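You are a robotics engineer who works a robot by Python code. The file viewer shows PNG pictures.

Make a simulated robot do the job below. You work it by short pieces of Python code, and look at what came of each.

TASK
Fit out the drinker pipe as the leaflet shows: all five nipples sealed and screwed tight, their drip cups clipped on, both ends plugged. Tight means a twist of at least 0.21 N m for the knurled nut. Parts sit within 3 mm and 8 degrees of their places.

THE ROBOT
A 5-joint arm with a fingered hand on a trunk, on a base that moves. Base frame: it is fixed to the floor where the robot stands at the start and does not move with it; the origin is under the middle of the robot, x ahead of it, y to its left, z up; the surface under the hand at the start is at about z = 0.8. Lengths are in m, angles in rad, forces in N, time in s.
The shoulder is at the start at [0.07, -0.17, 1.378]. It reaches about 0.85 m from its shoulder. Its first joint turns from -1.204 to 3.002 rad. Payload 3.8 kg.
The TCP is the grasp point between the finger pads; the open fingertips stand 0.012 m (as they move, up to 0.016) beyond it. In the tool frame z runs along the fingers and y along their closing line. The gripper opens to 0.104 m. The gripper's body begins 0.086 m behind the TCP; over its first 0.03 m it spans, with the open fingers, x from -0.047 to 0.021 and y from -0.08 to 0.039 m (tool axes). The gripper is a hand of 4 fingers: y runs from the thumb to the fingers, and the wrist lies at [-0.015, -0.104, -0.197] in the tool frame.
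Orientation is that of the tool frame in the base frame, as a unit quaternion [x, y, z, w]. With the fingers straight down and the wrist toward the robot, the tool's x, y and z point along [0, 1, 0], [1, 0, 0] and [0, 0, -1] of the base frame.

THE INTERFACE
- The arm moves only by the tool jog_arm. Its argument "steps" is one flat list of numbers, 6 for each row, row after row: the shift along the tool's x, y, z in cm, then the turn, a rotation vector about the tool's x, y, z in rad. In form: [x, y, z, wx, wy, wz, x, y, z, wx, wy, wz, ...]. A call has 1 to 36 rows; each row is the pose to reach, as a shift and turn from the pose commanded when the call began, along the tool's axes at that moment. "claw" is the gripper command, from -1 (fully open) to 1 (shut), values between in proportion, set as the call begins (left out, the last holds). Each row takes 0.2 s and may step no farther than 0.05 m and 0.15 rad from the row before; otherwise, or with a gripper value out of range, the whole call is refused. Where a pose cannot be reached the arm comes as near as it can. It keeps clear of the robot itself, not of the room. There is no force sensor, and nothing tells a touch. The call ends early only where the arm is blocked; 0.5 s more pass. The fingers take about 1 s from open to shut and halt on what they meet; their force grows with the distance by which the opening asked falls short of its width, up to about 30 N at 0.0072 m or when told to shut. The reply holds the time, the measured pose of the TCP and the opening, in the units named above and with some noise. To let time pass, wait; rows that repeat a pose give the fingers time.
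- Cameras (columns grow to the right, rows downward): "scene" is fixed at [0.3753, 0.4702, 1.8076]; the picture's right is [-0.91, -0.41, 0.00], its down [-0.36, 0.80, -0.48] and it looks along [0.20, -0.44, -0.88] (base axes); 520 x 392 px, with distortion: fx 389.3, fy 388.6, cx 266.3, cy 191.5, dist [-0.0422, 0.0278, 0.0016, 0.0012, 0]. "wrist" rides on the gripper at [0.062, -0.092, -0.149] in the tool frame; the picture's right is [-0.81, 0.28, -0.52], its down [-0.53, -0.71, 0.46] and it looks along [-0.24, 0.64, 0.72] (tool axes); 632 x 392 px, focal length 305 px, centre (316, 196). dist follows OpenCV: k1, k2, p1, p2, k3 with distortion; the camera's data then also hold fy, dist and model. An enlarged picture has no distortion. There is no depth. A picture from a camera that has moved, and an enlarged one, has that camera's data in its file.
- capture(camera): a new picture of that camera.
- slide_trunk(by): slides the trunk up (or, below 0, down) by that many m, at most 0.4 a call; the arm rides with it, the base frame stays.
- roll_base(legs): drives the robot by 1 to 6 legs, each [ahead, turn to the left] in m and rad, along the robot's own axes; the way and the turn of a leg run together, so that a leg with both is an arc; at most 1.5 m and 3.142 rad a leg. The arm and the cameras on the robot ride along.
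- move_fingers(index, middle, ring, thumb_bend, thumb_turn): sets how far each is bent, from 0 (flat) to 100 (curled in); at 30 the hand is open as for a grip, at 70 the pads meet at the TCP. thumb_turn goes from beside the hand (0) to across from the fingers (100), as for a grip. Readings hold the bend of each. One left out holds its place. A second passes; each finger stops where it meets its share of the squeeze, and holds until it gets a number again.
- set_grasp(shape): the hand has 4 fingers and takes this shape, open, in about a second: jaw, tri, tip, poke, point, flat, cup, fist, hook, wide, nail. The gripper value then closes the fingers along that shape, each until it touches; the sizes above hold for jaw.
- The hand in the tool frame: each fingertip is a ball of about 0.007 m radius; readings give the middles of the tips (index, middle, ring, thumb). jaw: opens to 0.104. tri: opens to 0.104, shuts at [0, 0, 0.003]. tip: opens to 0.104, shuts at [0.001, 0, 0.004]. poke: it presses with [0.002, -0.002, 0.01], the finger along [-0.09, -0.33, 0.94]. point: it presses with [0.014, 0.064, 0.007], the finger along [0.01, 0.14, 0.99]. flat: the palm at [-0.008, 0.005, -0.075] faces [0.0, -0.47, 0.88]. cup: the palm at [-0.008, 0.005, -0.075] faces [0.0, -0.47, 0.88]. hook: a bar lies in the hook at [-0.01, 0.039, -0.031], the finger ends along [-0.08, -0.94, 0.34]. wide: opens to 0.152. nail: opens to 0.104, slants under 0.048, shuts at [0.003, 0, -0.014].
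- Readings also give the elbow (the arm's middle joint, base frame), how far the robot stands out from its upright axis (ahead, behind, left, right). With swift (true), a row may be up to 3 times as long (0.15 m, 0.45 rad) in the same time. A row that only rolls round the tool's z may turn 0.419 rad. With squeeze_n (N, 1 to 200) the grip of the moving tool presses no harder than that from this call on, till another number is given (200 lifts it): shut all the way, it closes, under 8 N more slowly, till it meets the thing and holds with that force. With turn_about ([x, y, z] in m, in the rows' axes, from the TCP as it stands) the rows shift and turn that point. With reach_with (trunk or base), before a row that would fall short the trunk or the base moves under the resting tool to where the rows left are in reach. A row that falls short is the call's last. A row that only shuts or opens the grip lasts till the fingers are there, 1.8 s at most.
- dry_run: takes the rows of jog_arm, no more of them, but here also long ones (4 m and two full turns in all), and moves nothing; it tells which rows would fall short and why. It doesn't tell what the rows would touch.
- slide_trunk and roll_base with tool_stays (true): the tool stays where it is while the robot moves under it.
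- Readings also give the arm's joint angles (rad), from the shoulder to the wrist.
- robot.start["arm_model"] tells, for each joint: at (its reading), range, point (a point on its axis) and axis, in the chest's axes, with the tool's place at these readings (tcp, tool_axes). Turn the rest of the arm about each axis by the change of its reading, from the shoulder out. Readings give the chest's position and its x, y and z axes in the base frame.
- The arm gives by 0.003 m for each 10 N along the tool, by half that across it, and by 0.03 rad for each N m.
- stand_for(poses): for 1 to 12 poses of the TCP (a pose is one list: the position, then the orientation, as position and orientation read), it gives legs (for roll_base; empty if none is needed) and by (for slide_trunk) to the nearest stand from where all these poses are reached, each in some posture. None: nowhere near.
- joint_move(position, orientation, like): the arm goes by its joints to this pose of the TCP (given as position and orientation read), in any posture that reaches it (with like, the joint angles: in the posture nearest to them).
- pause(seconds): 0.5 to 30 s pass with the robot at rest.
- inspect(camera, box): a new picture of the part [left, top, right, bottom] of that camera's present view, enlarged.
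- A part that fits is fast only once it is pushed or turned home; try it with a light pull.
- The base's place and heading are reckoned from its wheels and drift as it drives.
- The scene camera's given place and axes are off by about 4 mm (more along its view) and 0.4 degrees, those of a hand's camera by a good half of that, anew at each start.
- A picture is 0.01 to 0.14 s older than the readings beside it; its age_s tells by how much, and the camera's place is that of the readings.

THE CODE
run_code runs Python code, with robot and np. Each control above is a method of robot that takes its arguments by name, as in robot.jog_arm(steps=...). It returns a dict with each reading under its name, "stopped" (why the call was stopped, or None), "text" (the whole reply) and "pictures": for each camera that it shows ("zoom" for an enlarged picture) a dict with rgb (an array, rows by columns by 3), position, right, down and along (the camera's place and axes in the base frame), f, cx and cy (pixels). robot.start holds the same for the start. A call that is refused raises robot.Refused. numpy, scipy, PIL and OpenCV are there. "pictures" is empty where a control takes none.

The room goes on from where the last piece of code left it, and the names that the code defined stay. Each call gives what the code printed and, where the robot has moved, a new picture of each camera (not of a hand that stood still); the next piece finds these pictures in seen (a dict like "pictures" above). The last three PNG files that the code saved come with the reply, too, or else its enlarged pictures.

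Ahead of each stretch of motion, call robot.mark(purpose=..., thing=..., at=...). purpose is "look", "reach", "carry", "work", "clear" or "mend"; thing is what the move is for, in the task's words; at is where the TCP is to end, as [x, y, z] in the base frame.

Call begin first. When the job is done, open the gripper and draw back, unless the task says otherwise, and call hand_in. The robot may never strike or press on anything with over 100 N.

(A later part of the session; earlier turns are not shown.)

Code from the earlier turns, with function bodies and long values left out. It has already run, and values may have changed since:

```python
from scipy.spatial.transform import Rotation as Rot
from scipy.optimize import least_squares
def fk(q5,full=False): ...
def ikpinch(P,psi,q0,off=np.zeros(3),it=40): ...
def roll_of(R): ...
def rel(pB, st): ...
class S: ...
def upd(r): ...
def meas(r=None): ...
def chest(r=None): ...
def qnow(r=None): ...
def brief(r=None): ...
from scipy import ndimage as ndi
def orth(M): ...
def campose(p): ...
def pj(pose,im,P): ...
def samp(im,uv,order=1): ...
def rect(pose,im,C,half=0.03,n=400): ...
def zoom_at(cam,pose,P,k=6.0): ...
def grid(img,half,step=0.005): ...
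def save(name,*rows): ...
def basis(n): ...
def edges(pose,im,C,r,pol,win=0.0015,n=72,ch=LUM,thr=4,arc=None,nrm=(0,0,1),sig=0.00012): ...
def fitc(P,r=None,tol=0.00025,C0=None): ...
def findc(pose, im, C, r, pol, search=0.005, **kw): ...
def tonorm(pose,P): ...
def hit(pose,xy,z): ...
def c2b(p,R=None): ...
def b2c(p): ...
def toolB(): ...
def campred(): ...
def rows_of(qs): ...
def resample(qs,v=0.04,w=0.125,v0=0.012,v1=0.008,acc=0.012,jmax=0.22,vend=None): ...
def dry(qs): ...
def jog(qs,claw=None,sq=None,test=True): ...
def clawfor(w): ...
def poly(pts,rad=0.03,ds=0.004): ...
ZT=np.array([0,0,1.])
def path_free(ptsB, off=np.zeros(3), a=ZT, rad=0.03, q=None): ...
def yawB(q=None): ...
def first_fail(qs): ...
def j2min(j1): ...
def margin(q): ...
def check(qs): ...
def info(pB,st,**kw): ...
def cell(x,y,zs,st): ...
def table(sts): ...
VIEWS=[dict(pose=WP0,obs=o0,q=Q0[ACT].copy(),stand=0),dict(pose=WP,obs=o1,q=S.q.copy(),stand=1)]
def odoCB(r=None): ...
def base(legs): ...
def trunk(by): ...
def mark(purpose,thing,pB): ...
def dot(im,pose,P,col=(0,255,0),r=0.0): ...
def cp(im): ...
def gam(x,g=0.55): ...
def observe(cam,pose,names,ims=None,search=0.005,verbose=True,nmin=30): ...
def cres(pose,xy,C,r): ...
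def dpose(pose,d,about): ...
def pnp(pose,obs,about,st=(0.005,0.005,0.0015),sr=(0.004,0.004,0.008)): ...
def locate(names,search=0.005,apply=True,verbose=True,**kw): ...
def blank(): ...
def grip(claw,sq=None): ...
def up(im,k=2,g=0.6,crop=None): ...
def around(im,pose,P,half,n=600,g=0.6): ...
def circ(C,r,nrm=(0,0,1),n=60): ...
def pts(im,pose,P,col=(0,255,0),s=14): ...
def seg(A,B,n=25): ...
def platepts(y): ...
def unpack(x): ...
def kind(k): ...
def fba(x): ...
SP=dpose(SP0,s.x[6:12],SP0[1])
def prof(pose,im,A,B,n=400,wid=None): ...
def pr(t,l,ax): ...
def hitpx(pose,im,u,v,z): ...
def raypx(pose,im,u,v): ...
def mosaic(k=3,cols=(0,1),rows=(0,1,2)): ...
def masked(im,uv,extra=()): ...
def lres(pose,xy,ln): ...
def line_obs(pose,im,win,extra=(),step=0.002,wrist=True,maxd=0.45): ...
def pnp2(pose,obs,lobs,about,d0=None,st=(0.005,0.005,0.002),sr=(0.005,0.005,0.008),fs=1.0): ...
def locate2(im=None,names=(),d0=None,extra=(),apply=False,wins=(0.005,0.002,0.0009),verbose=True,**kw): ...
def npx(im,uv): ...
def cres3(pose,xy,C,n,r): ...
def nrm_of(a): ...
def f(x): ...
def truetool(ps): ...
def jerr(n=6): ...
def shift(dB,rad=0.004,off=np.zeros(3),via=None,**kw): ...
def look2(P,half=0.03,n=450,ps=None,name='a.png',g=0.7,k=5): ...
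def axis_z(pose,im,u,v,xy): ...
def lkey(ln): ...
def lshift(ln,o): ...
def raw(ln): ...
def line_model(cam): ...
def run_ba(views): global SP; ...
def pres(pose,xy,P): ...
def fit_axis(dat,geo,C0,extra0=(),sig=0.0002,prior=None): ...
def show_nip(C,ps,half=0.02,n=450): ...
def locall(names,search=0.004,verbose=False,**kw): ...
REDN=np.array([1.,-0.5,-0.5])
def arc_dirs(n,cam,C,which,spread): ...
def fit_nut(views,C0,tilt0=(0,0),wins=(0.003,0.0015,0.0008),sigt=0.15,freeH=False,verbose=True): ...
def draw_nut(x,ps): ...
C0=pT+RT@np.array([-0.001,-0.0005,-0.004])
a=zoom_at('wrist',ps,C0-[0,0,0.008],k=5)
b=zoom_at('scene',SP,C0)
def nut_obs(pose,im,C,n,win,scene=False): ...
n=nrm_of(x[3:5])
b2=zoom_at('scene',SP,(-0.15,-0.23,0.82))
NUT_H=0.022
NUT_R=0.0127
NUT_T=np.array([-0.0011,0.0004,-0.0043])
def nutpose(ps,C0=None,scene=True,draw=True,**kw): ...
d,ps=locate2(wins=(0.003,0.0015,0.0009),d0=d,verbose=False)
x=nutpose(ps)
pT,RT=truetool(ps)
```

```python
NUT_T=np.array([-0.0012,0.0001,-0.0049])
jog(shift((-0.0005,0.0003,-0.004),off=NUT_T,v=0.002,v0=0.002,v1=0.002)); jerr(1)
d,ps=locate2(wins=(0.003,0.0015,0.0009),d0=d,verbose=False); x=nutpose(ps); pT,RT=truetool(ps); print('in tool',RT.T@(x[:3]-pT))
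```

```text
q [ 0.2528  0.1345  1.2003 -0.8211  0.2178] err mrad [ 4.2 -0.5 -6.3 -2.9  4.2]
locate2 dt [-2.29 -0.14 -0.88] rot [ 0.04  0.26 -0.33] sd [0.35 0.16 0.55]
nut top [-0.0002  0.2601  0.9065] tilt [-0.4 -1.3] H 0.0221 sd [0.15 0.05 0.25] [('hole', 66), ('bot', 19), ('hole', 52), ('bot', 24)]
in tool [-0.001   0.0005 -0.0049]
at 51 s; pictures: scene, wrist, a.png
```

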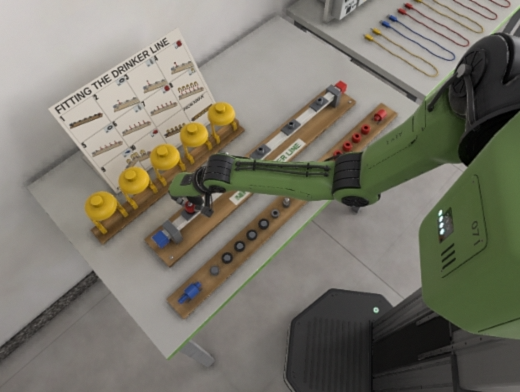

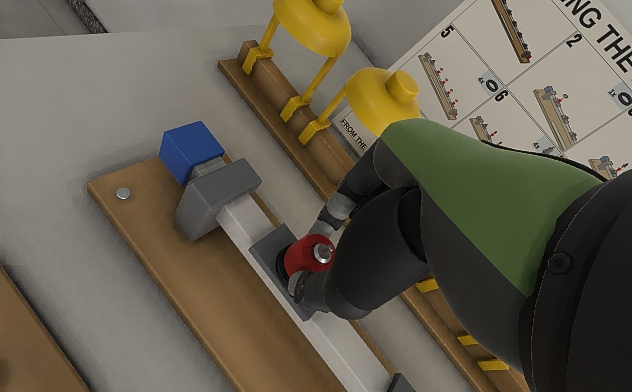

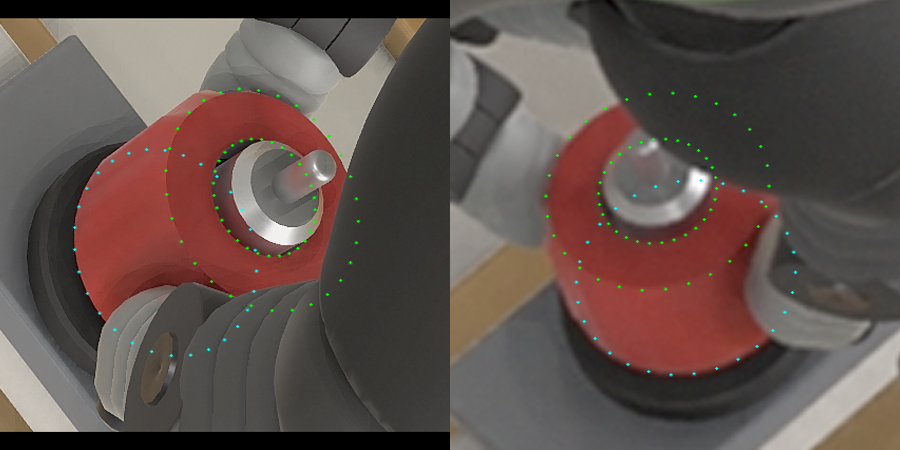

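```python
jog(shift((0.0002,0,-0.0035),off=NUT_T,v=0.002,v0=0.002,v1=0.002)); jerr(1)
d,ps=locate2(wins=(0.003,0.0015,0.0009),d0=d,verbose=False); x=nutpose(ps); pT,RT=truetool(ps); print('in tool',RT.T@(x[:3]-pT))
```

```text
q [ 0.2561  0.1338  1.1831 -0.807   0.2164] err mrad [ 1.9 -0.8  1.9 -5.  -1.4]
locate2 dt [-1.99 -0.    1.44] rot [ 0.05  0.15 -0.31] sd [0.34 0.16 0.55]
nut top [-0.0001  0.2602  0.9064] tilt [-0.5 -1.3] H 0.0221 sd [0.15 0.05 0.25] [('hole', 66), ('bot', 19), ('hole', 51), ('bot', 23)]
in tool [-0.0009  0.0001 -0.006 ]
at 52 s; pictures: scene, wrist, a.png
```

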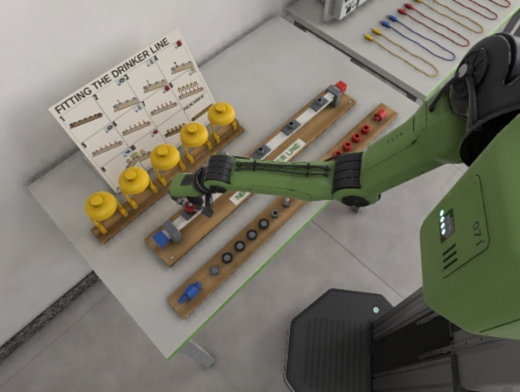

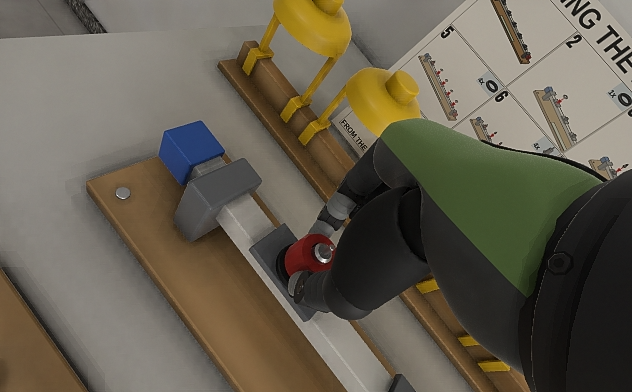

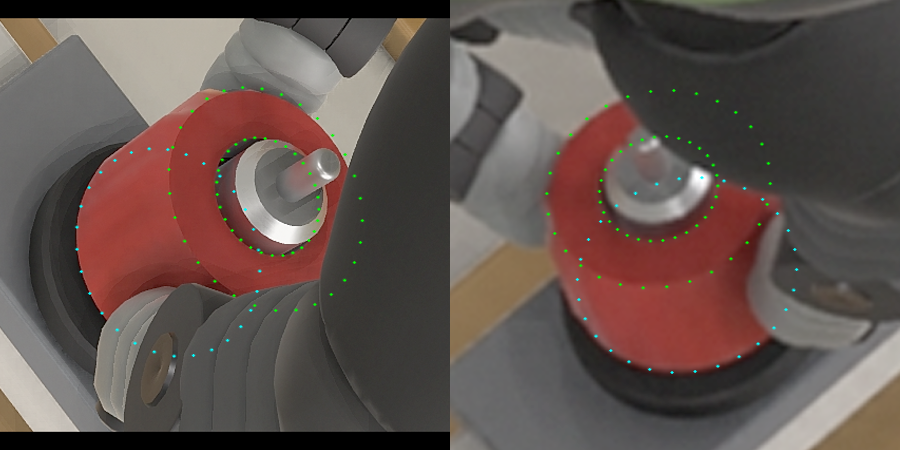

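```python
G_P=np.array([-0.001,0.0002,0.003])
def psi_now(q=None): return np.radians(yawB(q))
def path_pinch(P1,psi1,q=None,off=G_P,n=None):
    q=(S.q if q is None else q).copy(); p,R=fk(q); P0=c2b(p+R@off); psi0=psi_now(q); h=np.arctan2(S.CB[0][1,0],S.CB[0][0,0])
    n=n or max(4,int(abs(psi1-psi0)/0.02),int(np.linalg.norm(np.array(P1)-P0)/0.003)); qs=[q]
    for t in np.linspace(0,1,n+1)[1:]:
        q,e,_=ikpinch(b2c(P0+(np.array(P1)-P0)*t),psi0+(psi1-psi0)*t-h,q,off=off); assert e<1e-5,('ik',e); qs.append(q)
    return np.array(qs)
def gpt(off=G_P): p,R=toolB(); return p+R@off
def rollB(q=None): return np.degrees(roll_of(fk(S.q if q is None else q)[1]))
PSI0=psi_now(); g0=gpt(); print(np.degrees(PSI0),g0)
for dd in (-45,-35,-30,30,35,45):
    qs=path_pinch(g0,PSI0+np.radians(dd)); print(dd,'roll',round(rollB(qs[-1]),1),qs[-1],round(margin(qs[-1]),2))
mark('work','knurled nut',(0,0.26,0.90))
jog(resample(path_pinch(g0,PSI0-np.radians(30)),w=0.10,v0=0.015,v1=0.015)); jerr(1); print(S.r['grip_width'],S.r['fingertips'])
d,ps=locate2(wins=(0.004,0.0015,0.0009),d0=d,verbose=True); x=nutpose(ps,(0,0.26,0.906)); pT,RT=truetool(ps); print('pinch pt',pT+RT@G_P)
```

```text
25.251905191444386 [0.002  0.2601 0.896 ]
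-45 roll 78.0 [0.3838 0.1477 0.1562 0.8593 1.5832] 0.12
-35 roll 34.8 [ 0.1095  0.173   1.2076 -0.4765  1.0857] 0.33
-30 roll 26.6 [ 0.1472  0.167   1.2225 -0.6109  0.9306] 0.33
30 roll -21.3 [ 0.2171  0.101   1.213  -0.7054 -0.4254] 0.26
35 roll -25.6 [ 0.1968  0.0957  1.2233 -0.6594 -0.5356] 0.26
45 roll -35.9 [ 0.1439  0.0854  1.2348 -0.5146 -0.767 ] 0.25
q [ 0.1472  0.167   1.2225 -0.6109  0.9306] err mrad [-0.2 -1.   2.5  1.9 -1.6]
0.022 [[-0.0001, 0.0164, 0.0035], [-0.0086, -0.0018, -0.0585], [-0.025, -0.0054, -0.0642], [0.0012, -0.0193, 0.0037]]
locate2 dt [-2.05 -0.4   0.44] rot [-0.03  0.06  0.12] sd [0.4  0.21 0.8 ]
    pipe_nb:-0.01(37) pipe_ft:0.02(10) pl_ft:-0.12(3) pl_nb:0.02(6) pl_endt:-0.02(8) {}
nut top [-0.0002  0.2601  0.9066] tilt [-0.8 -1.8] H 0.0221 sd [0.12 0.03 0.22] [('hole', 66), ('hole', 69), ('bot', 13)]
pinch pt [-0.      0.2597  0.8964]
at 54 s; pictures: scene, wrist, a.png
```

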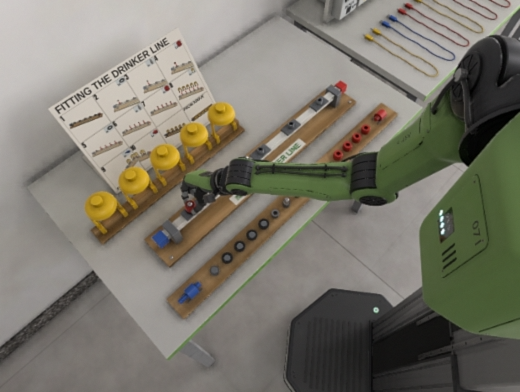

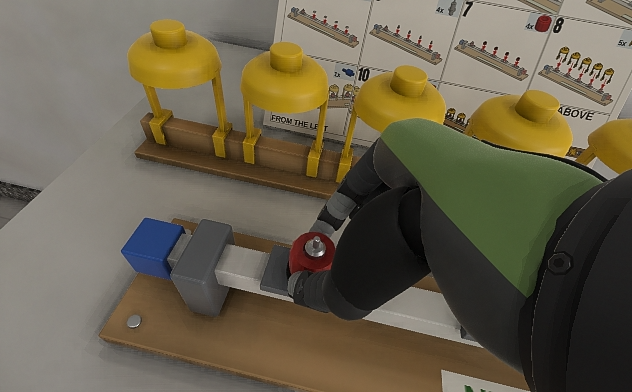

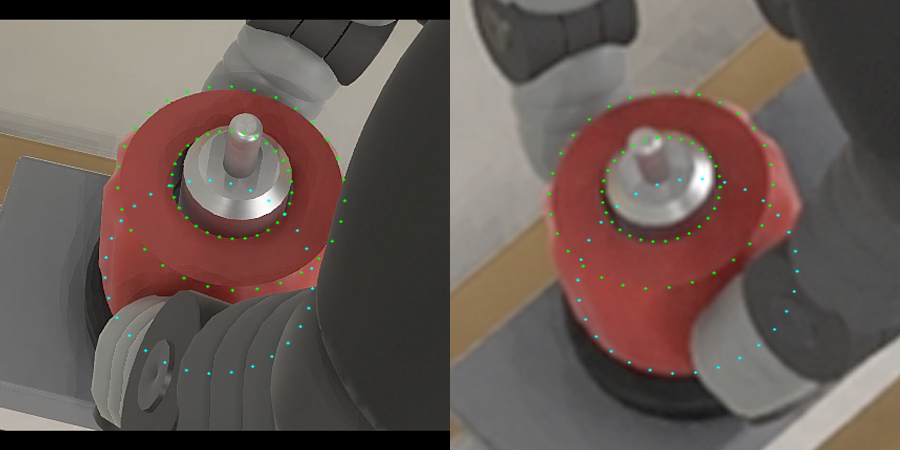

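```python
def nut_scene(y,z0,draw=False):
    C=np.array([0,y,z0]); im=zoom_at('scene',SP,C); x=np.r_[C,0,0,NUT_H]; n=ZT
    out={}
    for win in (0.0015,0.0007):
        dat=nut_obs(SP,im,x[:3],n,win,True)
        def f(v,dat):
            r=np.concatenate([cres3(p_,xy,np.array([0,y,v[0]])+n*(0 if k=='hole' else -NUT_H),n,0.00672 if k=='hole' else NUT_R)/0.0002 for p_,xy,k in dat]); return r
        s=least_squares(f,[x[2]],x_scale=1e-3,loss='cauchy',args=(dat,)); x[2]=s.x[0]
    for d_ in dat: out[d_[2]]=round(float(least_squares(f,[x[2]],x_scale=1e-3,loss='cauchy',args=([d_],)).x[0])*1e3,2)
    S.nv=around(im,SP,C-[0,0,0.009],0.022,300,0.7)['rgb']
    return x[2],out
def cycle(g,psi0,sq,up_=0.0,press=0.0015,a0=42,a1=-31,w=0.135):
    g=np.array(g,float)
    back=resample(path_pinch(g+[0,0,up_],psi0+np.radians(a0)),w=w,v0=0.025,v1=0.02,acc=0.02)
    jog(np.vstack([S.q,back]),claw=clawfor(0.033))
    fw=path_pinch(g+[0,0,-press],psi0+np.radians(a0-12)); fw=np.vstack([fw,path_pinch(g+[0,0,-press-0.0004],psi0+np.radians(a1),q=fw[-1])[1:]])
    r=jog(np.vstack([S.q,resample(fw,w=w*0.9,v0=0.02,v1=0.015,acc=0.02)]),claw=1,sq=sq)
    return r
ims=[]; print(nut_scene(0.26,0.9064)); ims.append(S.nv)
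gN=np.array([0.002,0.2602,0.8985])
for i in range(2):
    r=cycle(gN,PSI0,10); print(r['time'],r['grip_width'],r['fingertips'][0],r['fingertips'][3],nut_scene(0.26,0.906)); ims.append(S.nv)
save('a.png',ims)
```

```text
(np.float64(0.9061936989430883), {'hole': 906.27, 'bot': 905.63})
61.4 0.024 [0.0004, 0.0182, 0.004] [0.0003, -0.0182, 0.0021] (np.float64(0.905773080837095), {'hole': 905.89, 'bot': 905.21})
69.4 0.0234 [0.0001, 0.0178, 0.0044] [-0.0007, -0.0193, 0.0013] (np.float64(0.9052655470678042), {'hole': 905.39, 'bot': 904.79})
at 69 s; pictures: scene, wrist, a.png
```

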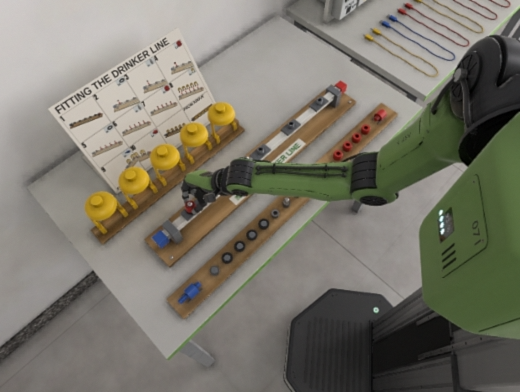

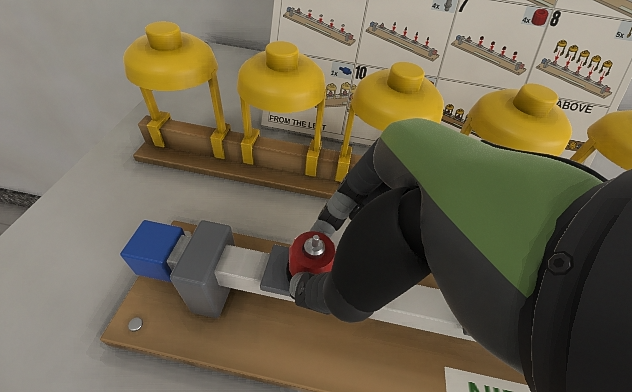

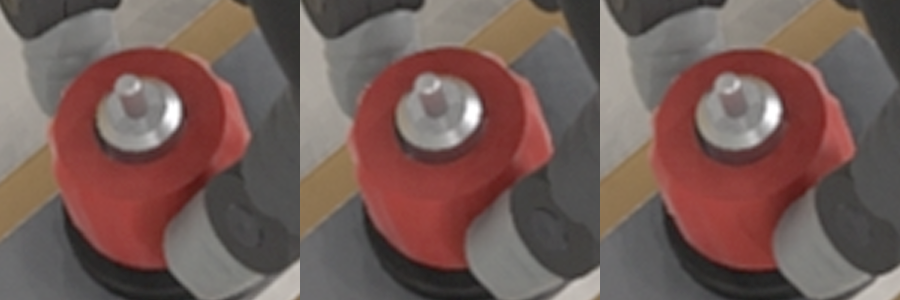

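```python
ims=[]; z=0.90527; hist=[]
for i in range(8):
    g=gN+[0,0,z-0.9062-0.0005]
    r=cycle(g,PSI0,10,press=0.0005); z2,o=nut_scene(0.26,z); ims.append(S.nv)
    print(r['time'],r['grip_width'],r['fingertips'][0],r['fingertips'][3],round(z2*1e3,2),o,'dz',round((z2-z)*1e3,2),np.round((qnow()-S.q)*1e3,1))
    dz=z2-z; z=z2
    if dz>-0.0002: break
save('a.png',ims[:4],ims[4:] if len(ims)>4 else ims[:1])
```

```text
77.5 0.0232 [-0.0004, 0.0182, 0.0041] [0.0011, -0.0188, 0.0033] 904.99 {'hole': 905.11, 'bot': 904.36} dz -0.28 [-0.  -0.1 -4.4  4.2  0.2]
85.3 0.0232 [-0.0003, 0.0165, 0.0039] [0.0007, -0.0204, 0.0027] 904.66 {'hole': 904.76, 'bot': 904.16} dz -0.33 [ 0.7 -2.  -4.9  4.  -3.7]
93.1 0.0242 [0.0012, 0.0175, 0.0039] [0.0003, -0.0176, 0.0026] 904.14 {'hole': 904.26, 'bot': 903.6} dz -0.52 [ 0.4 -1.8 -6.3  1.6 -4.7]
100.7 0.0237 [0.0005, 0.0183, 0.0046] [-0.0006, -0.0193, 0.0035] 903.69 {'hole': 903.79, 'bot': 903.31} dz -0.44 [ 3.9 -1.6 -6.6  0.3 -6.7]
109.0 0.0235 [0.0007, 0.0172, 0.0043] [0.0001, -0.0191, 0.0025] 903.22 {'hole': 903.36, 'bot': 902.8} dz -0.48 [-0.5  0.5 -3.4  2.3 -4.6]
117.0 0.0221 [-0.0008, 0.0168, 0.0041] [-0.0008, -0.0198, 0.0027] 902.91 {'hole': 903.02, 'bot': 902.5} dz -0.31 [ 3.   0.7 -4.  -1.8 -4.6]
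124.8 0.023 [0.0004, 0.017, 0.0041] [0.001, -0.0191, 0.0033] 902.52 {'hole': 902.65, 'bot': 902.03} dz -0.39 [ 2.7  0.8 -6.4  1.9 -4.6]
132.9 0.0235 [0.0002, 0.0179, 0.0037] [-0.0015, -0.0183, 0.0035] 902.15 {'hole': 902.27, 'bot': 901.76} dz -0.37 [ 0.3 -1.1 -4.4  2.2 -3.5]
at 133 s; pictures: scene, wrist, a.png
```

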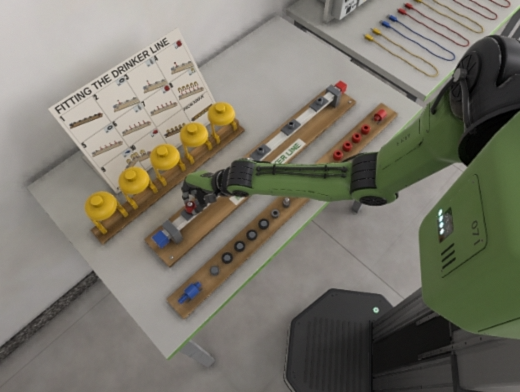

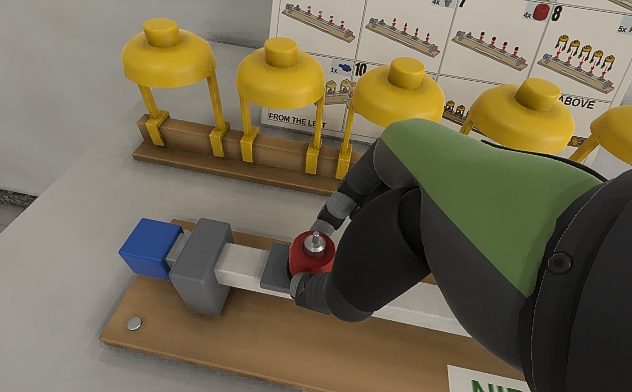

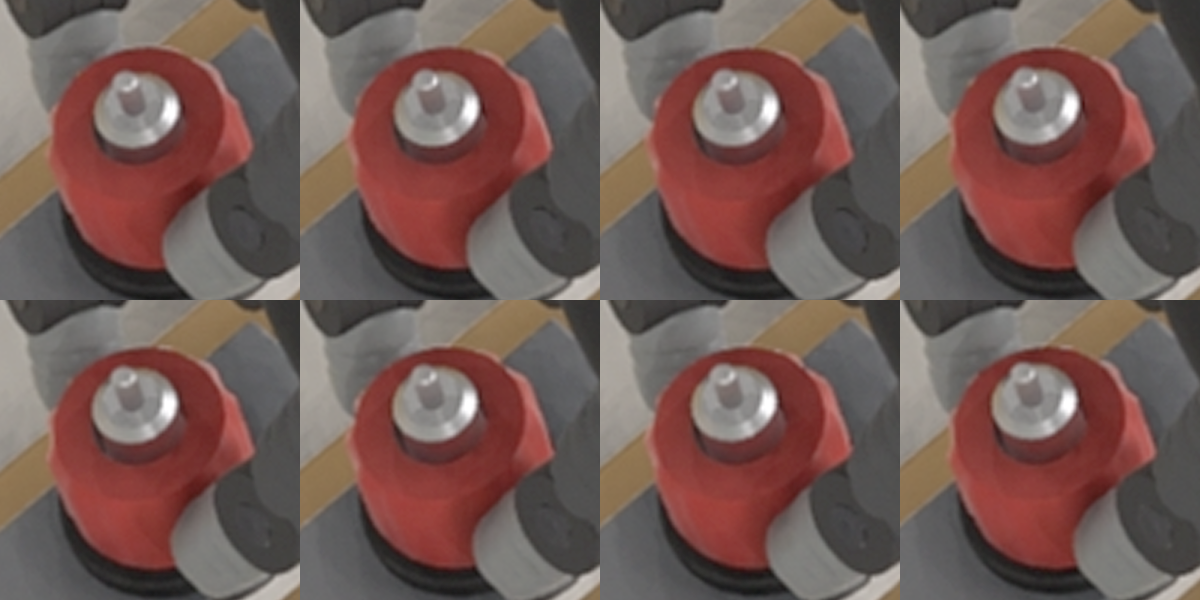

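```python
def topview(y,z,d0=None):
    d,ps=locate2(wins=(0.004,0.0015,0.0009),d0=d0,verbose=False); pT,RT=truetool(ps)
    a=zoom_at('wrist',ps,(0,y,z),k=6); x=fit_nut([(ps,a,False)],(0,y,z),sigt=0.002,verbose=False)
    print('   pinch',pT+RT@G_P,'yaw',round(np.degrees(np.arctan2(RT[1,1],RT[0,1])),2),'cmd',round(yawB(),2))
    c=x[:3]-(x[:3]-ps[1])/(x[2]-ps[1][2])*(x[2]-z); c[2]=z-0.002
    return grid(gam(rect(ps,a,c,0.018,400),0.7),0.018),d
t0,d=topview(0.26,z,d); ims=[t0]
g=gN+[0,0,z-0.9062-0.0003]
r=cycle(g,PSI0,20,press=0.0003); z2,o=nut_scene(0.26,z)
print(r['time'],r['grip_width'],r['fingertips'][0],r['fingertips'][3],round(z2*1e3,2),o,'dz',round((z2-z)*1e3,2),np.round((qnow()-S.q)*1e3,1)); z=z2
t1,d=topview(0.26,z,d); ims.append(t1); save('a.png',ims)
```

```text
locate2 dt [-2.38 -0.93 -1.48] rot [-0.07  0.12  0.2 ] sd [0.39 0.2  0.78]
   pinch [-0.0004  0.2593  0.8919] yaw -5.55 cmd -5.75
140.8 0.0209 [0.0002, 0.0172, 0.0038] [0.0023, -0.0186, 0.0029] 902.06 {'hole': 902.14, 'bot': 901.52} dz -0.09 [ 0.4 -1.1 -7.6  7.3 -3.5]
locate2 dt [-1.99 -0.68 -2.4 ] rot [-0.07  0.13  0.12] sd [0.39 0.2  0.77]
   pinch [-0.      0.2595  0.8911] yaw -5.63 cmd -5.75
at 141 s; pictures: scene, wrist, a.png
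```

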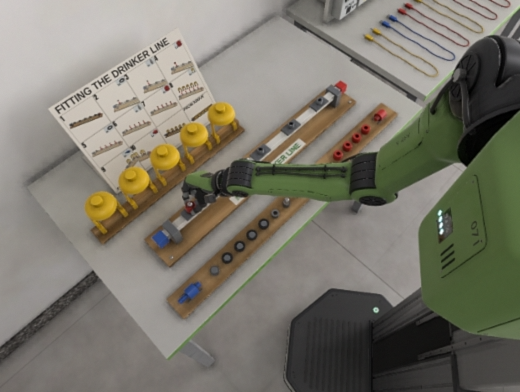

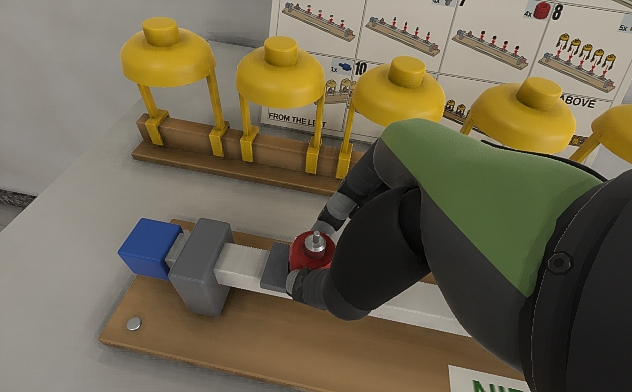

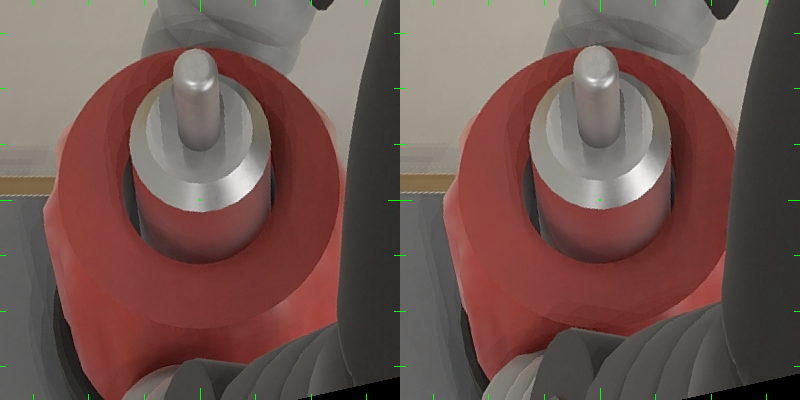

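```python
def rotdiff(ps0,ps1):
    p0,R0=truetool(ps0);p1,R1=truetool(ps1)
    return np.round(((p1+R1@G_P)-(p0+R0@G_P))*1e3,2),np.round(Rot.from_matrix(R1@R0.T).as_rotvec()*1e3,1)
psA=VIEWS[-1]['pose']; qA=qnow()
grip(clawfor(0.033))
t2,d=topview(0.26,z,d); psB=VIEWS[-1]['pose']; print('spring-back mm, mrad',rotdiff(psA,psB),np.round((qnow()-qA)*1e3,1))
g=gN+[0,0,z-0.9062+0.001]
jog(resample(path_pinch(g,PSI0+np.radians(20)),w=0.135,v0=0.025,v1=0.02,acc=0.02))
d,psC=locate2(wins=(0.004,0.0015,0.0009),d0=d,verbose=False)
grip(1,200)
d,psD=locate2(wins=(0.004,0.0015,0.0009),d0=d,verbose=False); print('closing',rotdiff(psC,psD))
jog(resample(path_pinch(g,PSI0-np.radians(8)),w=0.08,v0=0.015,v1=0.015,acc=0.02)); jerr(1); print(S.r['grip_width'],S.r['fingertips'],S.r['bend'])
t3,d=topview(0.26,z,d); psE=VIEWS[-1]['pose']; print(nut_scene(0.26,z))
save('a.png',[t1,t2,t3])
```

```text
width 0.0344 bend [57.0, 94.0, 96.0, 57.0, 100.0] tips [[0.0006, 0.024, 0.0036], [-0.009, -0.0039, -0.0491], [-0.0253, -0.0068, -0.0554], [0.0003, -0.0243, 0.0029]]
locate2 dt [-1.42 -1.08 -0.5 ] rot [-0.02  0.04 -0.02] sd [0.39 0.2  0.78]
   pinch [0.0006 0.2591 0.893 ] yaw -5.77 cmd -5.75
spring-back mm, mrad (array([ 0.58, -0.4 ,  1.9 ]), array([ 0.9, -1.5, -2.4])) [-2.  2.  5. -3.  2.]
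locate2 dt [-2.5  -0.59 -0.37] rot [ 0.09  0.18 -0.21] sd [0.45 0.19 0.57]
width 0.0205 bend [63.0, 100.0, 100.0, 62.0, 100.0] tips [[0.0012, 0.0176, 0.0026], [-0.0083, -0.0027, -0.0579], [-0.0251, -0.0055, -0.0647], [-0.0015, -0.0179, 0.0019]]
locate2 dt [-2.6  -0.59 -1.09] rot [ 0.04  0.13 -0.12] sd [0.44 0.18 0.55]
closing (array([-0.09,  0.01, -0.72]), array([-0.8, -0.9,  1.5]))
q [ 0.2439  0.1421  1.1876 -0.7944  0.3918] err mrad [ 2.1  0.9 -5.6 -1.6 -2.8]
0.0205 [[0.0001, 0.0172, 0.0036], [-0.0077, -0.0019, -0.059], [-0.0253, -0.0048, -0.0658], [0.0006, -0.0184, 0.0032]] [63.0, 100.0, 100.0, 61.0, 100.0]
locate2 dt [-2.06 -1.32 -1.76] rot [-0.12  0.18  0.27] sd [0.34 0.15 0.58]
   pinch [-0.0001  0.2589  0.8936] yaw 17.52 cmd 17.25
(np.float64(0.9018029607839159), {'hole': 901.95, 'bot': 901.62})
at 148 s; pictures: scene, wrist, a.png
```

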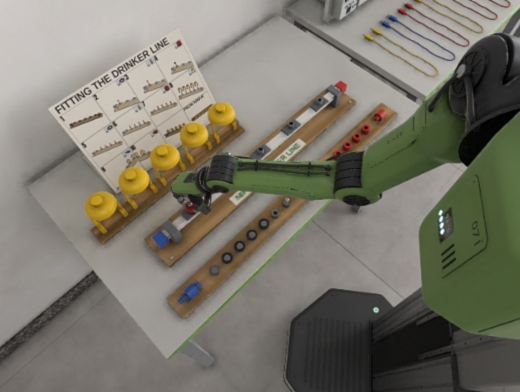

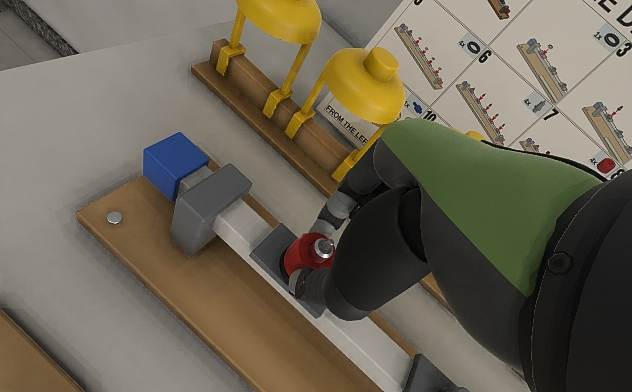

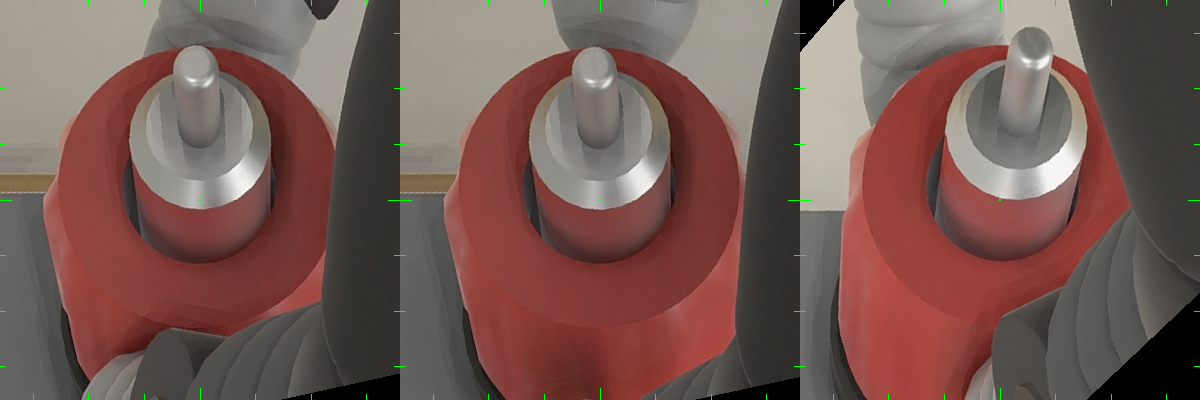

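```python
qA=qnow(); mA=mosaic(); wA=zoom_at('wrist',psE,(0,0.26,0.9),k=4)
grip(clawfor(0.033))
t4,d=topview(0.26,z,d); psF=VIEWS[-1]['pose']; print('spring-back mm, mrad',rotdiff(psE,psF),np.round((qnow()-qA)*1e3,1))
wB=zoom_at('wrist',psE,(0,0.26,0.9),k=4)
print(nut_scene(0.26,z))
save('a.png',[t3,t4],[wA['rgb'],wB['rgb']])
```

```text
width 0.034 bend [57.0, 93.0, 95.0, 55.0, 100.0] tips [[0.0001, 0.0245, 0.0042], [-0.0077, -0.0044, -0.047], [-0.0249, -0.0074, -0.0562], [0.0009, -0.0246, 0.0018]]
locate2 dt [-1.33 -1.17 -0.99] rot [-0.07  0.17  0.05] sd [0.34 0.15 0.59]
   pinch [0.0007 0.259  0.8944] yaw 17.3 cmd 17.25
spring-back mm, mrad (array([0.73, 0.15, 0.77]), array([ 0.8, -0.2, -4. ])) [ 0.  0.  3. -2.  0.]
(np.float64(0.9017775142513342), {'hole': 901.93, 'bot': 901.61})
at 150 s; pictures: scene, wrist, a.png
```

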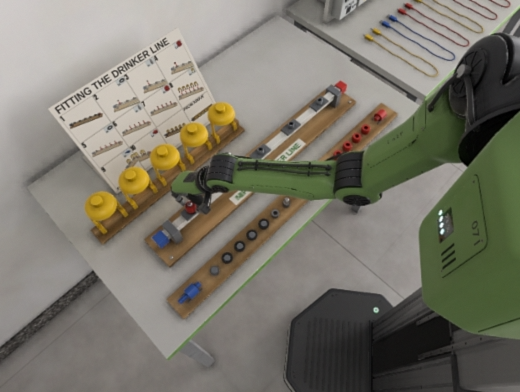

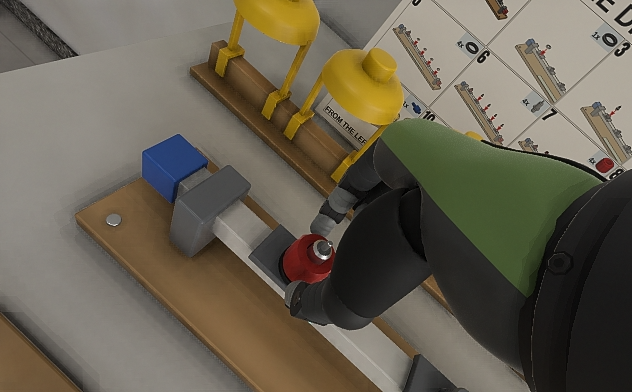

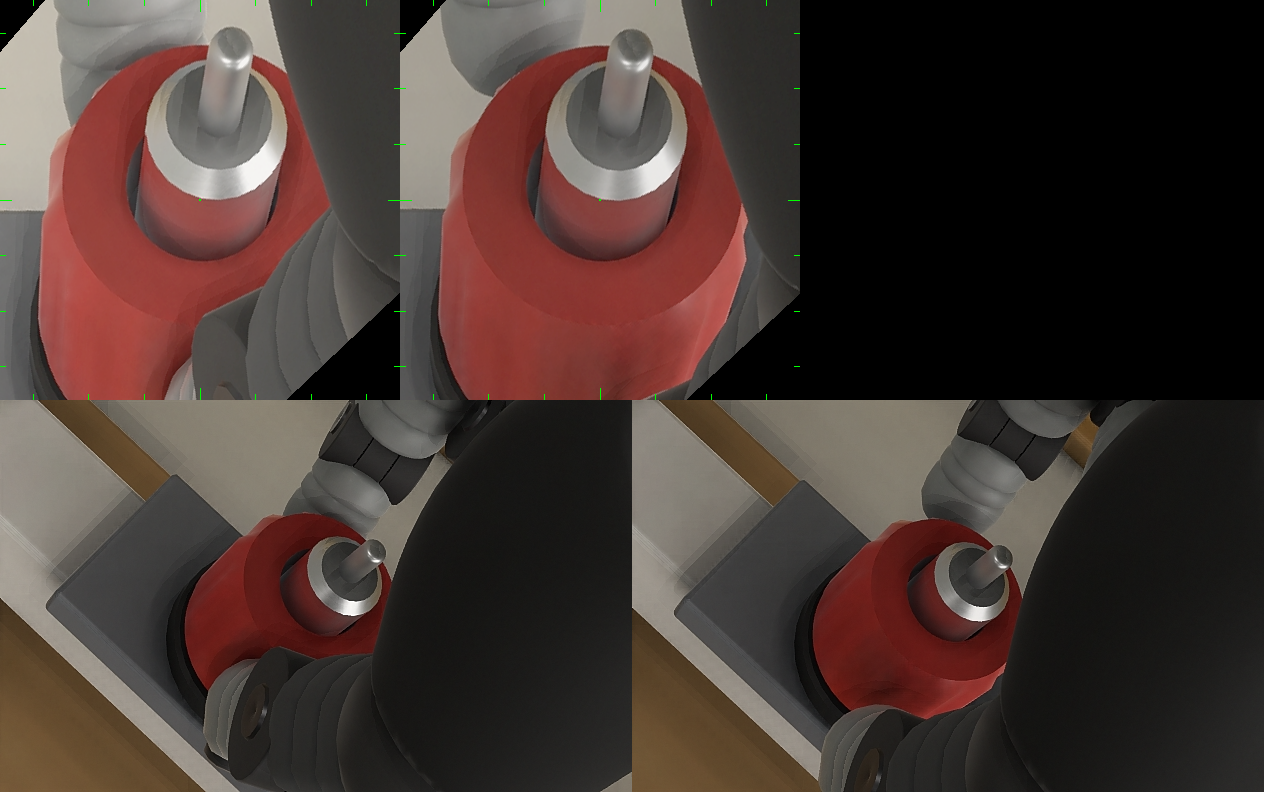

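```python
def circ_img(img,c,r,arcs,pol=0,win=6,ch=None):
    I=img.astype(np.float32); out=[]
    for _ in range(2):
        th=np.concatenate([np.radians(np.arange(a,b,2.)) for a,b in arcs]); rr=np.arange(-win,win,0.25)+r
        X=c[0]+np.cos(th)[:,None]*rr; Y=c[1]+np.sin(th)[:,None]*rr
        V=np.stack([ndi.map_coordinates(I[...,k],[Y-.5,X-.5],order=1) for k in range(3)],-1)
        G=np.linalg.norm(ndi.gaussian_filter1d(V,4,axis=1,order=1),axis=2); k=G.argmax(1); P=np.c_[c[0]+np.cos(th)*rr[k],c[1]+np.sin(th)*rr[k]]
        s=least_squares(lambda p:np.linalg.norm(P-p[:2],axis=1)-p[2],[*c,r],loss='cauchy',f_scale=0.4); c,r=s.x[:2],s.x[2]; win=3
    return np.round(s.x,2)
for nm,t_,ps_,cn,ct in (('t0',t0,VIEWS[-7]['pose'],(200,141),(198,187)),('t1',t1,psA,(200,141),(198,187)),('t2',t2,psB,(200,141),(198,187)),('t3',t3,psE,(216,129),(203,185)),('t4',t4,psF,(216,129),(203,185))):
    a_=circ_img(t_,cn,70,[(0,235),(305,360)]); b_=circ_img(t_,ct,140,[(100,240),(290,315)]); h_=circ_img(t_,ct,76,[(20,170)])
    v_=np.array([0,0.26,0.902])-ps_[1]; tn=np.array([-v_[1],-v_[0]])/-v_[2]
    dz=(a_[:2]-b_[:2])@tn/(tn@tn)*0.09; print(nm,a_,b_,h_,'tan',tn,'shoulder above nut',round(dz*(1-dz*1e-3/-v_[2]),3))
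```

```text
t0 [200.05 141.58  70.44] [198.75 187.69 140.59] [199.25 187.96  76.33] tan [-0.0436 -0.6018] shoulder above nut 6.543
t1 [200.06 138.56  70.63] [198.85 187.24 140.62] [199.27 187.53  76.25] tan [-0.0414 -0.6026] shoulder above nut 6.883
t2 [199.48 139.19  70.39] [198.96 187.79 140.32] [199.09 187.64  76.23] tan [-0.043  -0.5937] shoulder above nut 6.977
t3 [216.67 129.16  70.53] [202.17 185.14 139.85] [202.77 185.17  76.15] tan [ 0.12  -0.681] shoulder above nut 7.127
t4 [216.78 130.14  70.42] [202.49 185.45 139.85] [202.85 185.39  76.08] tan [ 0.1221 -0.6723] shoulder above nut 7.129
at 150 s; pictures: none, as the robot has not moved
```

```python
def edges_u(pose,im,C,r,win,arc,n=60,sig=0.00012):
    th=np.linspace(arc[0],arc[1],n); rr=np.arange(-win,win,0.00003)+r; D=np.stack([np.cos(th),np.sin(th),0*th],1)
    V=samp(im,pj(pose,im,np.asarray(C)+D[:,None]*rr[None,:,None])); ok=~np.isnan(V).any((1,2))
    G=np.linalg.norm(ndi.gaussian_filter1d(np.nan_to_num(V),sig/0.00003,axis=1,order=1,mode='nearest'),axis=2); k=G.argmax(1)
    ok&=(k>1)&(k<len(rr)-2)&(G.max(1)>0.4); return (np.asarray(C)+D*rr[k][:,None])[ok]
def nut_depth(y,ps,z0=0.902,show=True):
    a=zoom_at('wrist',ps,(0,y,0.903),k=6); w=ps[1]-np.array([0,y,0.9]); t0_=np.arctan2(w[1],w[0])
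    x=fit_nut([(ps,a,False)],(0,y,z0),sigt=0.002,verbose=False)
    # nipple shoulder
    Cn=np.array([0,y,0.909]); best=None
    g=np.arange(-0.0015,0.0016,0.0003); th=np.linspace(t0_-1.6,t0_+1.6,40); D=np.stack([np.cos(th),np.sin(th),0*th],1)
    for dx in g:
        for dy in g:
            V=[samp(a,pj(ps,a,Cn+[dx,dy,0]+D*(0.0059+s_))) for s_ in (-0.0003,0.0003)]; sc=np.nanmean(np.clip((V[0]-V[1])[:,1],-40,40))
            if best is None or sc>best[0]: best=(sc,Cn+[dx,dy,0])
    Cn=best[1]
    for win in (0.0005,0.0003):
        P=edges_u(ps,a,Cn,0.00595,win,(t0_-2.2,t0_+2.2),80); Pn=P
        Cn[:2]=least_squares(lambda c:(np.linalg.norm(P[:,:2]-c[:2],axis=1)-c[2])/5e-5,np.r_[Cn[:2],0.00595],x_scale=1e-3,loss='cauchy').x[:2]
    v_=x[:3]-ps[1]; z=ps[1][2]+v_[2]*((Cn[:2]-ps[1][:2])@v_[:2])/(v_[:2]@v_[:2]); c=np.r_[Cn[:2],z]
    for win in (0.0007,0.0004):
        xy1=tonorm(ps,edges_u(ps,a,c,0.00675,win,(t0_-1.2,t0_+1.2))); xy2=tonorm(ps,edges_u(ps,a,c,0.01245,win,(t0_-3.1,t0_+3.1),120))
        side=np.array([-np.sin(t0_),np.cos(t0_),0])
        def f(p): C=np.r_[Cn[:2],p[0]]+side*p[1]; return np.r_[cres(ps,xy1,C,0.00675),cres(ps,xy2,C,0.01245)]/6e-5
        p=least_squares(f,[c[2],0],x_scale=1e-3,loss='cauchy').x; c=np.r_[Cn[:2],p[0]]+side*p[1]
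    S.tv=grid(gam(rect(ps,a,c-[0,0,0.002],0.017,340),0.7),0.017)
    return round((0.909-c[2])*1e3,2)
print('now',nut_depth(0.26,psF)); ims=[S.tv]
def tighten(g,psi0,y,a0=30,a1=-12,sq=200,d0=None):
    jog(resample(path_pinch(g,psi0+np.radians(a0)),w=0.135,v0=0.025,v1=0.02,acc=0.02))
    r=jog(np.vstack([S.q,resample(path_pinch(g,psi0+np.radians(a1)),w=0.10,v0=0.015,v1=0.015,acc=0.02)]),claw=1,sq=sq); print(r['grip_width'],r['fingertips'][0],r['fingertips'][3])
    d,p1=locate2(wins=(0.004,0.0015,0.0009),d0=d0,verbose=False); n1=nut_depth(y,p1)
    grip(clawfor(0.033))
    d,p2=locate2(wins=(0.002,0.0009),d0=d,verbose=False); print('depth',n1,nut_depth(y,p2),'spring-back',rotdiff(p1,p2)); return d,p2
d,ps=tighten(g,PSI0,0.26,a0=35,a1=-8,d0=d); ims.append(S.tv); save('a.png',ims)
```

```text
now 7.09
0.0186 [0.0003, 0.0171, 0.0042] [0.0005, -0.0168, 0.002]
locate2 dt [-2.17 -1.81 -2.29] rot [-0.01  0.22 -0.16] sd [0.34 0.15 0.58]
width 0.0326 bend [57.0, 94.0, 96.0, 58.0, 100.0] tips [[0.0004, 0.0226, 0.0041], [-0.0087, -0.0037, -0.0488], [-0.0253, -0.0063, -0.0566], [0.0002, -0.0248, 0.0032]]
locate2 dt [-0.44 -0.24 -0.06] rot [ 0.05  0.   -0.21] sd [1.19 0.18 1.94]
depth 7.28 7.34 spring-back (array([1.74, 1.57, 2.23]), array([ 1. , -3.9, -0.8]))
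at 157 s; pictures: scene, wrist, a.png
```

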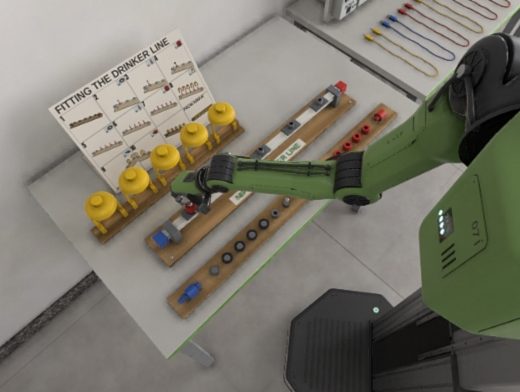

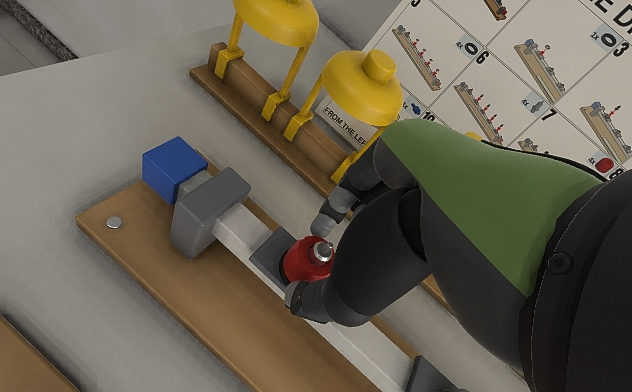

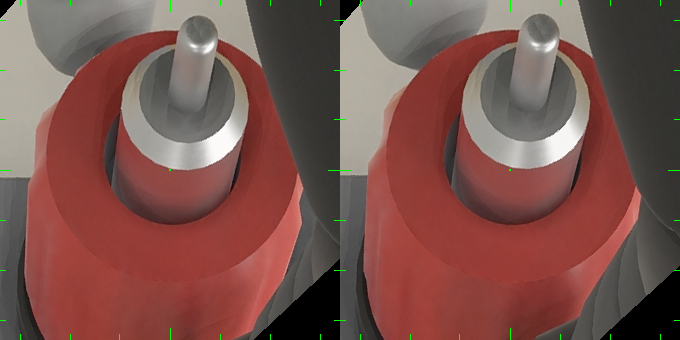

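```python
dep=7.34; ims=[]
for i in range(4):
    g=gN+[0,0,(0.909-dep*1e-3)-0.9062+0.0012]
    r=cycle(g,PSI0,200,press=0.0,a0=40,a1=-28)
    d,ps=locate2(wins=(0.004,0.0015,0.0009),d0=[-0.002,-0.001,-0.0015,0,0,0],verbose=False); n=nut_depth(0.26,ps); ims.append(S.tv)
    print(r['time'],r['grip_width'],r['fingertips'][0],r['fingertips'][3],'depth',n,'gain',round(n-dep,2),np.round((qnow()-S.q)*1e3,1))
    gain=n-dep; dep=n
    if gain<0.2: break
save('a.png',ims)
```

```text
locate2 dt [-2.61 -1.54 -1.33] rot [-0.02  0.1  -0.09] sd [0.39 0.19 0.79]
164.1 0.0178 [-0.0001, 0.0177, 0.0023] [0.0, -0.0165, 0.0029] depth 7.61 gain 0.27 [-0.6 -0.  -1.2 -0.5 -1.6]
locate2 dt [-2.62 -1.27 -1.58] rot [-0.07  0.11  0.14] sd [0.39 0.19 0.8 ]
172.3 0.0212 [0.0002, 0.0169, 0.0029] [0.0006, -0.017, 0.0015] depth 7.86 gain 0.25 [-0.9  0.1 -1.9 -1.7 -1.6]
locate2 dt [-2.45 -0.79 -1.6 ] rot [-0.06  0.14  0.15] sd [0.39 0.19 0.79]
179.7 0.0195 [0.0003, 0.0168, 0.0028] [0.0, -0.0171, 0.0022] depth 8.27 gain 0.41 [ 1.9 -1.9 -3.6 -2.7 -1.6]
locate2 dt [-2.79 -1.77 -1.76] rot [-0.03  0.14 -0.12] sd [0.39 0.19 0.79]
187.3 0.0188 [-0.0001, 0.018, 0.0037] [0.0001, -0.0171, 0.0033] depth 8.63 gain 0.36 [-1.5  0.3 -3.6  3.5  5.5]
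at 187 s; pictures: scene, wrist, a.png
```

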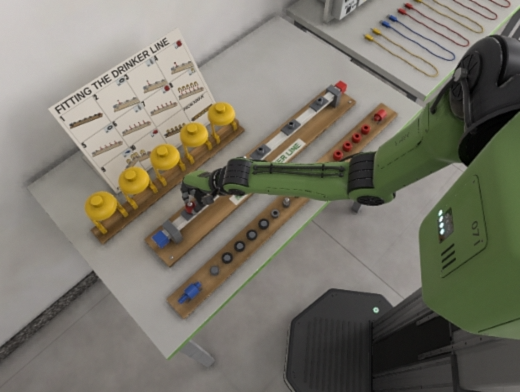

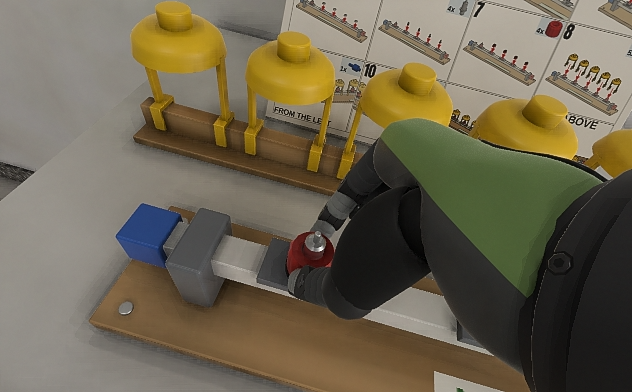

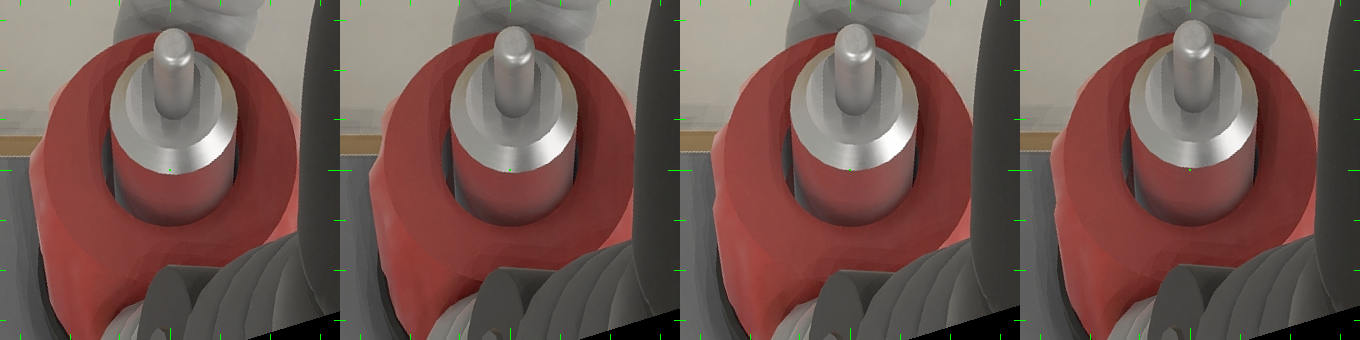

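```python
ims=[S.tv]
for i in range(2):
    g=gN+[0,0,(0.909-dep*1e-3)-0.9062+0.0012]
    r=cycle(g,PSI0,200,press=0.0,a0=40,a1=-28)
    d,ps=locate2(wins=(0.004,0.0015,0.0009),d0=[-0.002,-0.001,-0.0015,0,0,0],verbose=False); n=nut_depth(0.26,ps); ims.append(S.tv)
    print(r['time'],r['grip_width'],r['fingertips'][0],r['fingertips'][3],'depth',n,'gain',round(n-dep,2),np.round((qnow()-S.q)*1e3,1))
    gain=n-dep; dep=n
    if gain<0.2: break
look2((0,0.26,0.888),half=0.028,n=500,ps=ps)
save('a.png',ims,[S.v['rgb'],S.v2['rgb']])
```

```text
locate2 dt [-3.88  1.37 -1.66] rot [-0.11  0.09  0.45] sd [0.47 0.21 0.92]
194.8 0.0189 [0.001, 0.0156, 0.0044] [-0.0032, -0.0163, 0.002] depth 8.49 gain -0.14 [  6.2  -9.6 -10.8   0.9  -7.5]
at 195 s; pictures: scene, wrist, a.png
```

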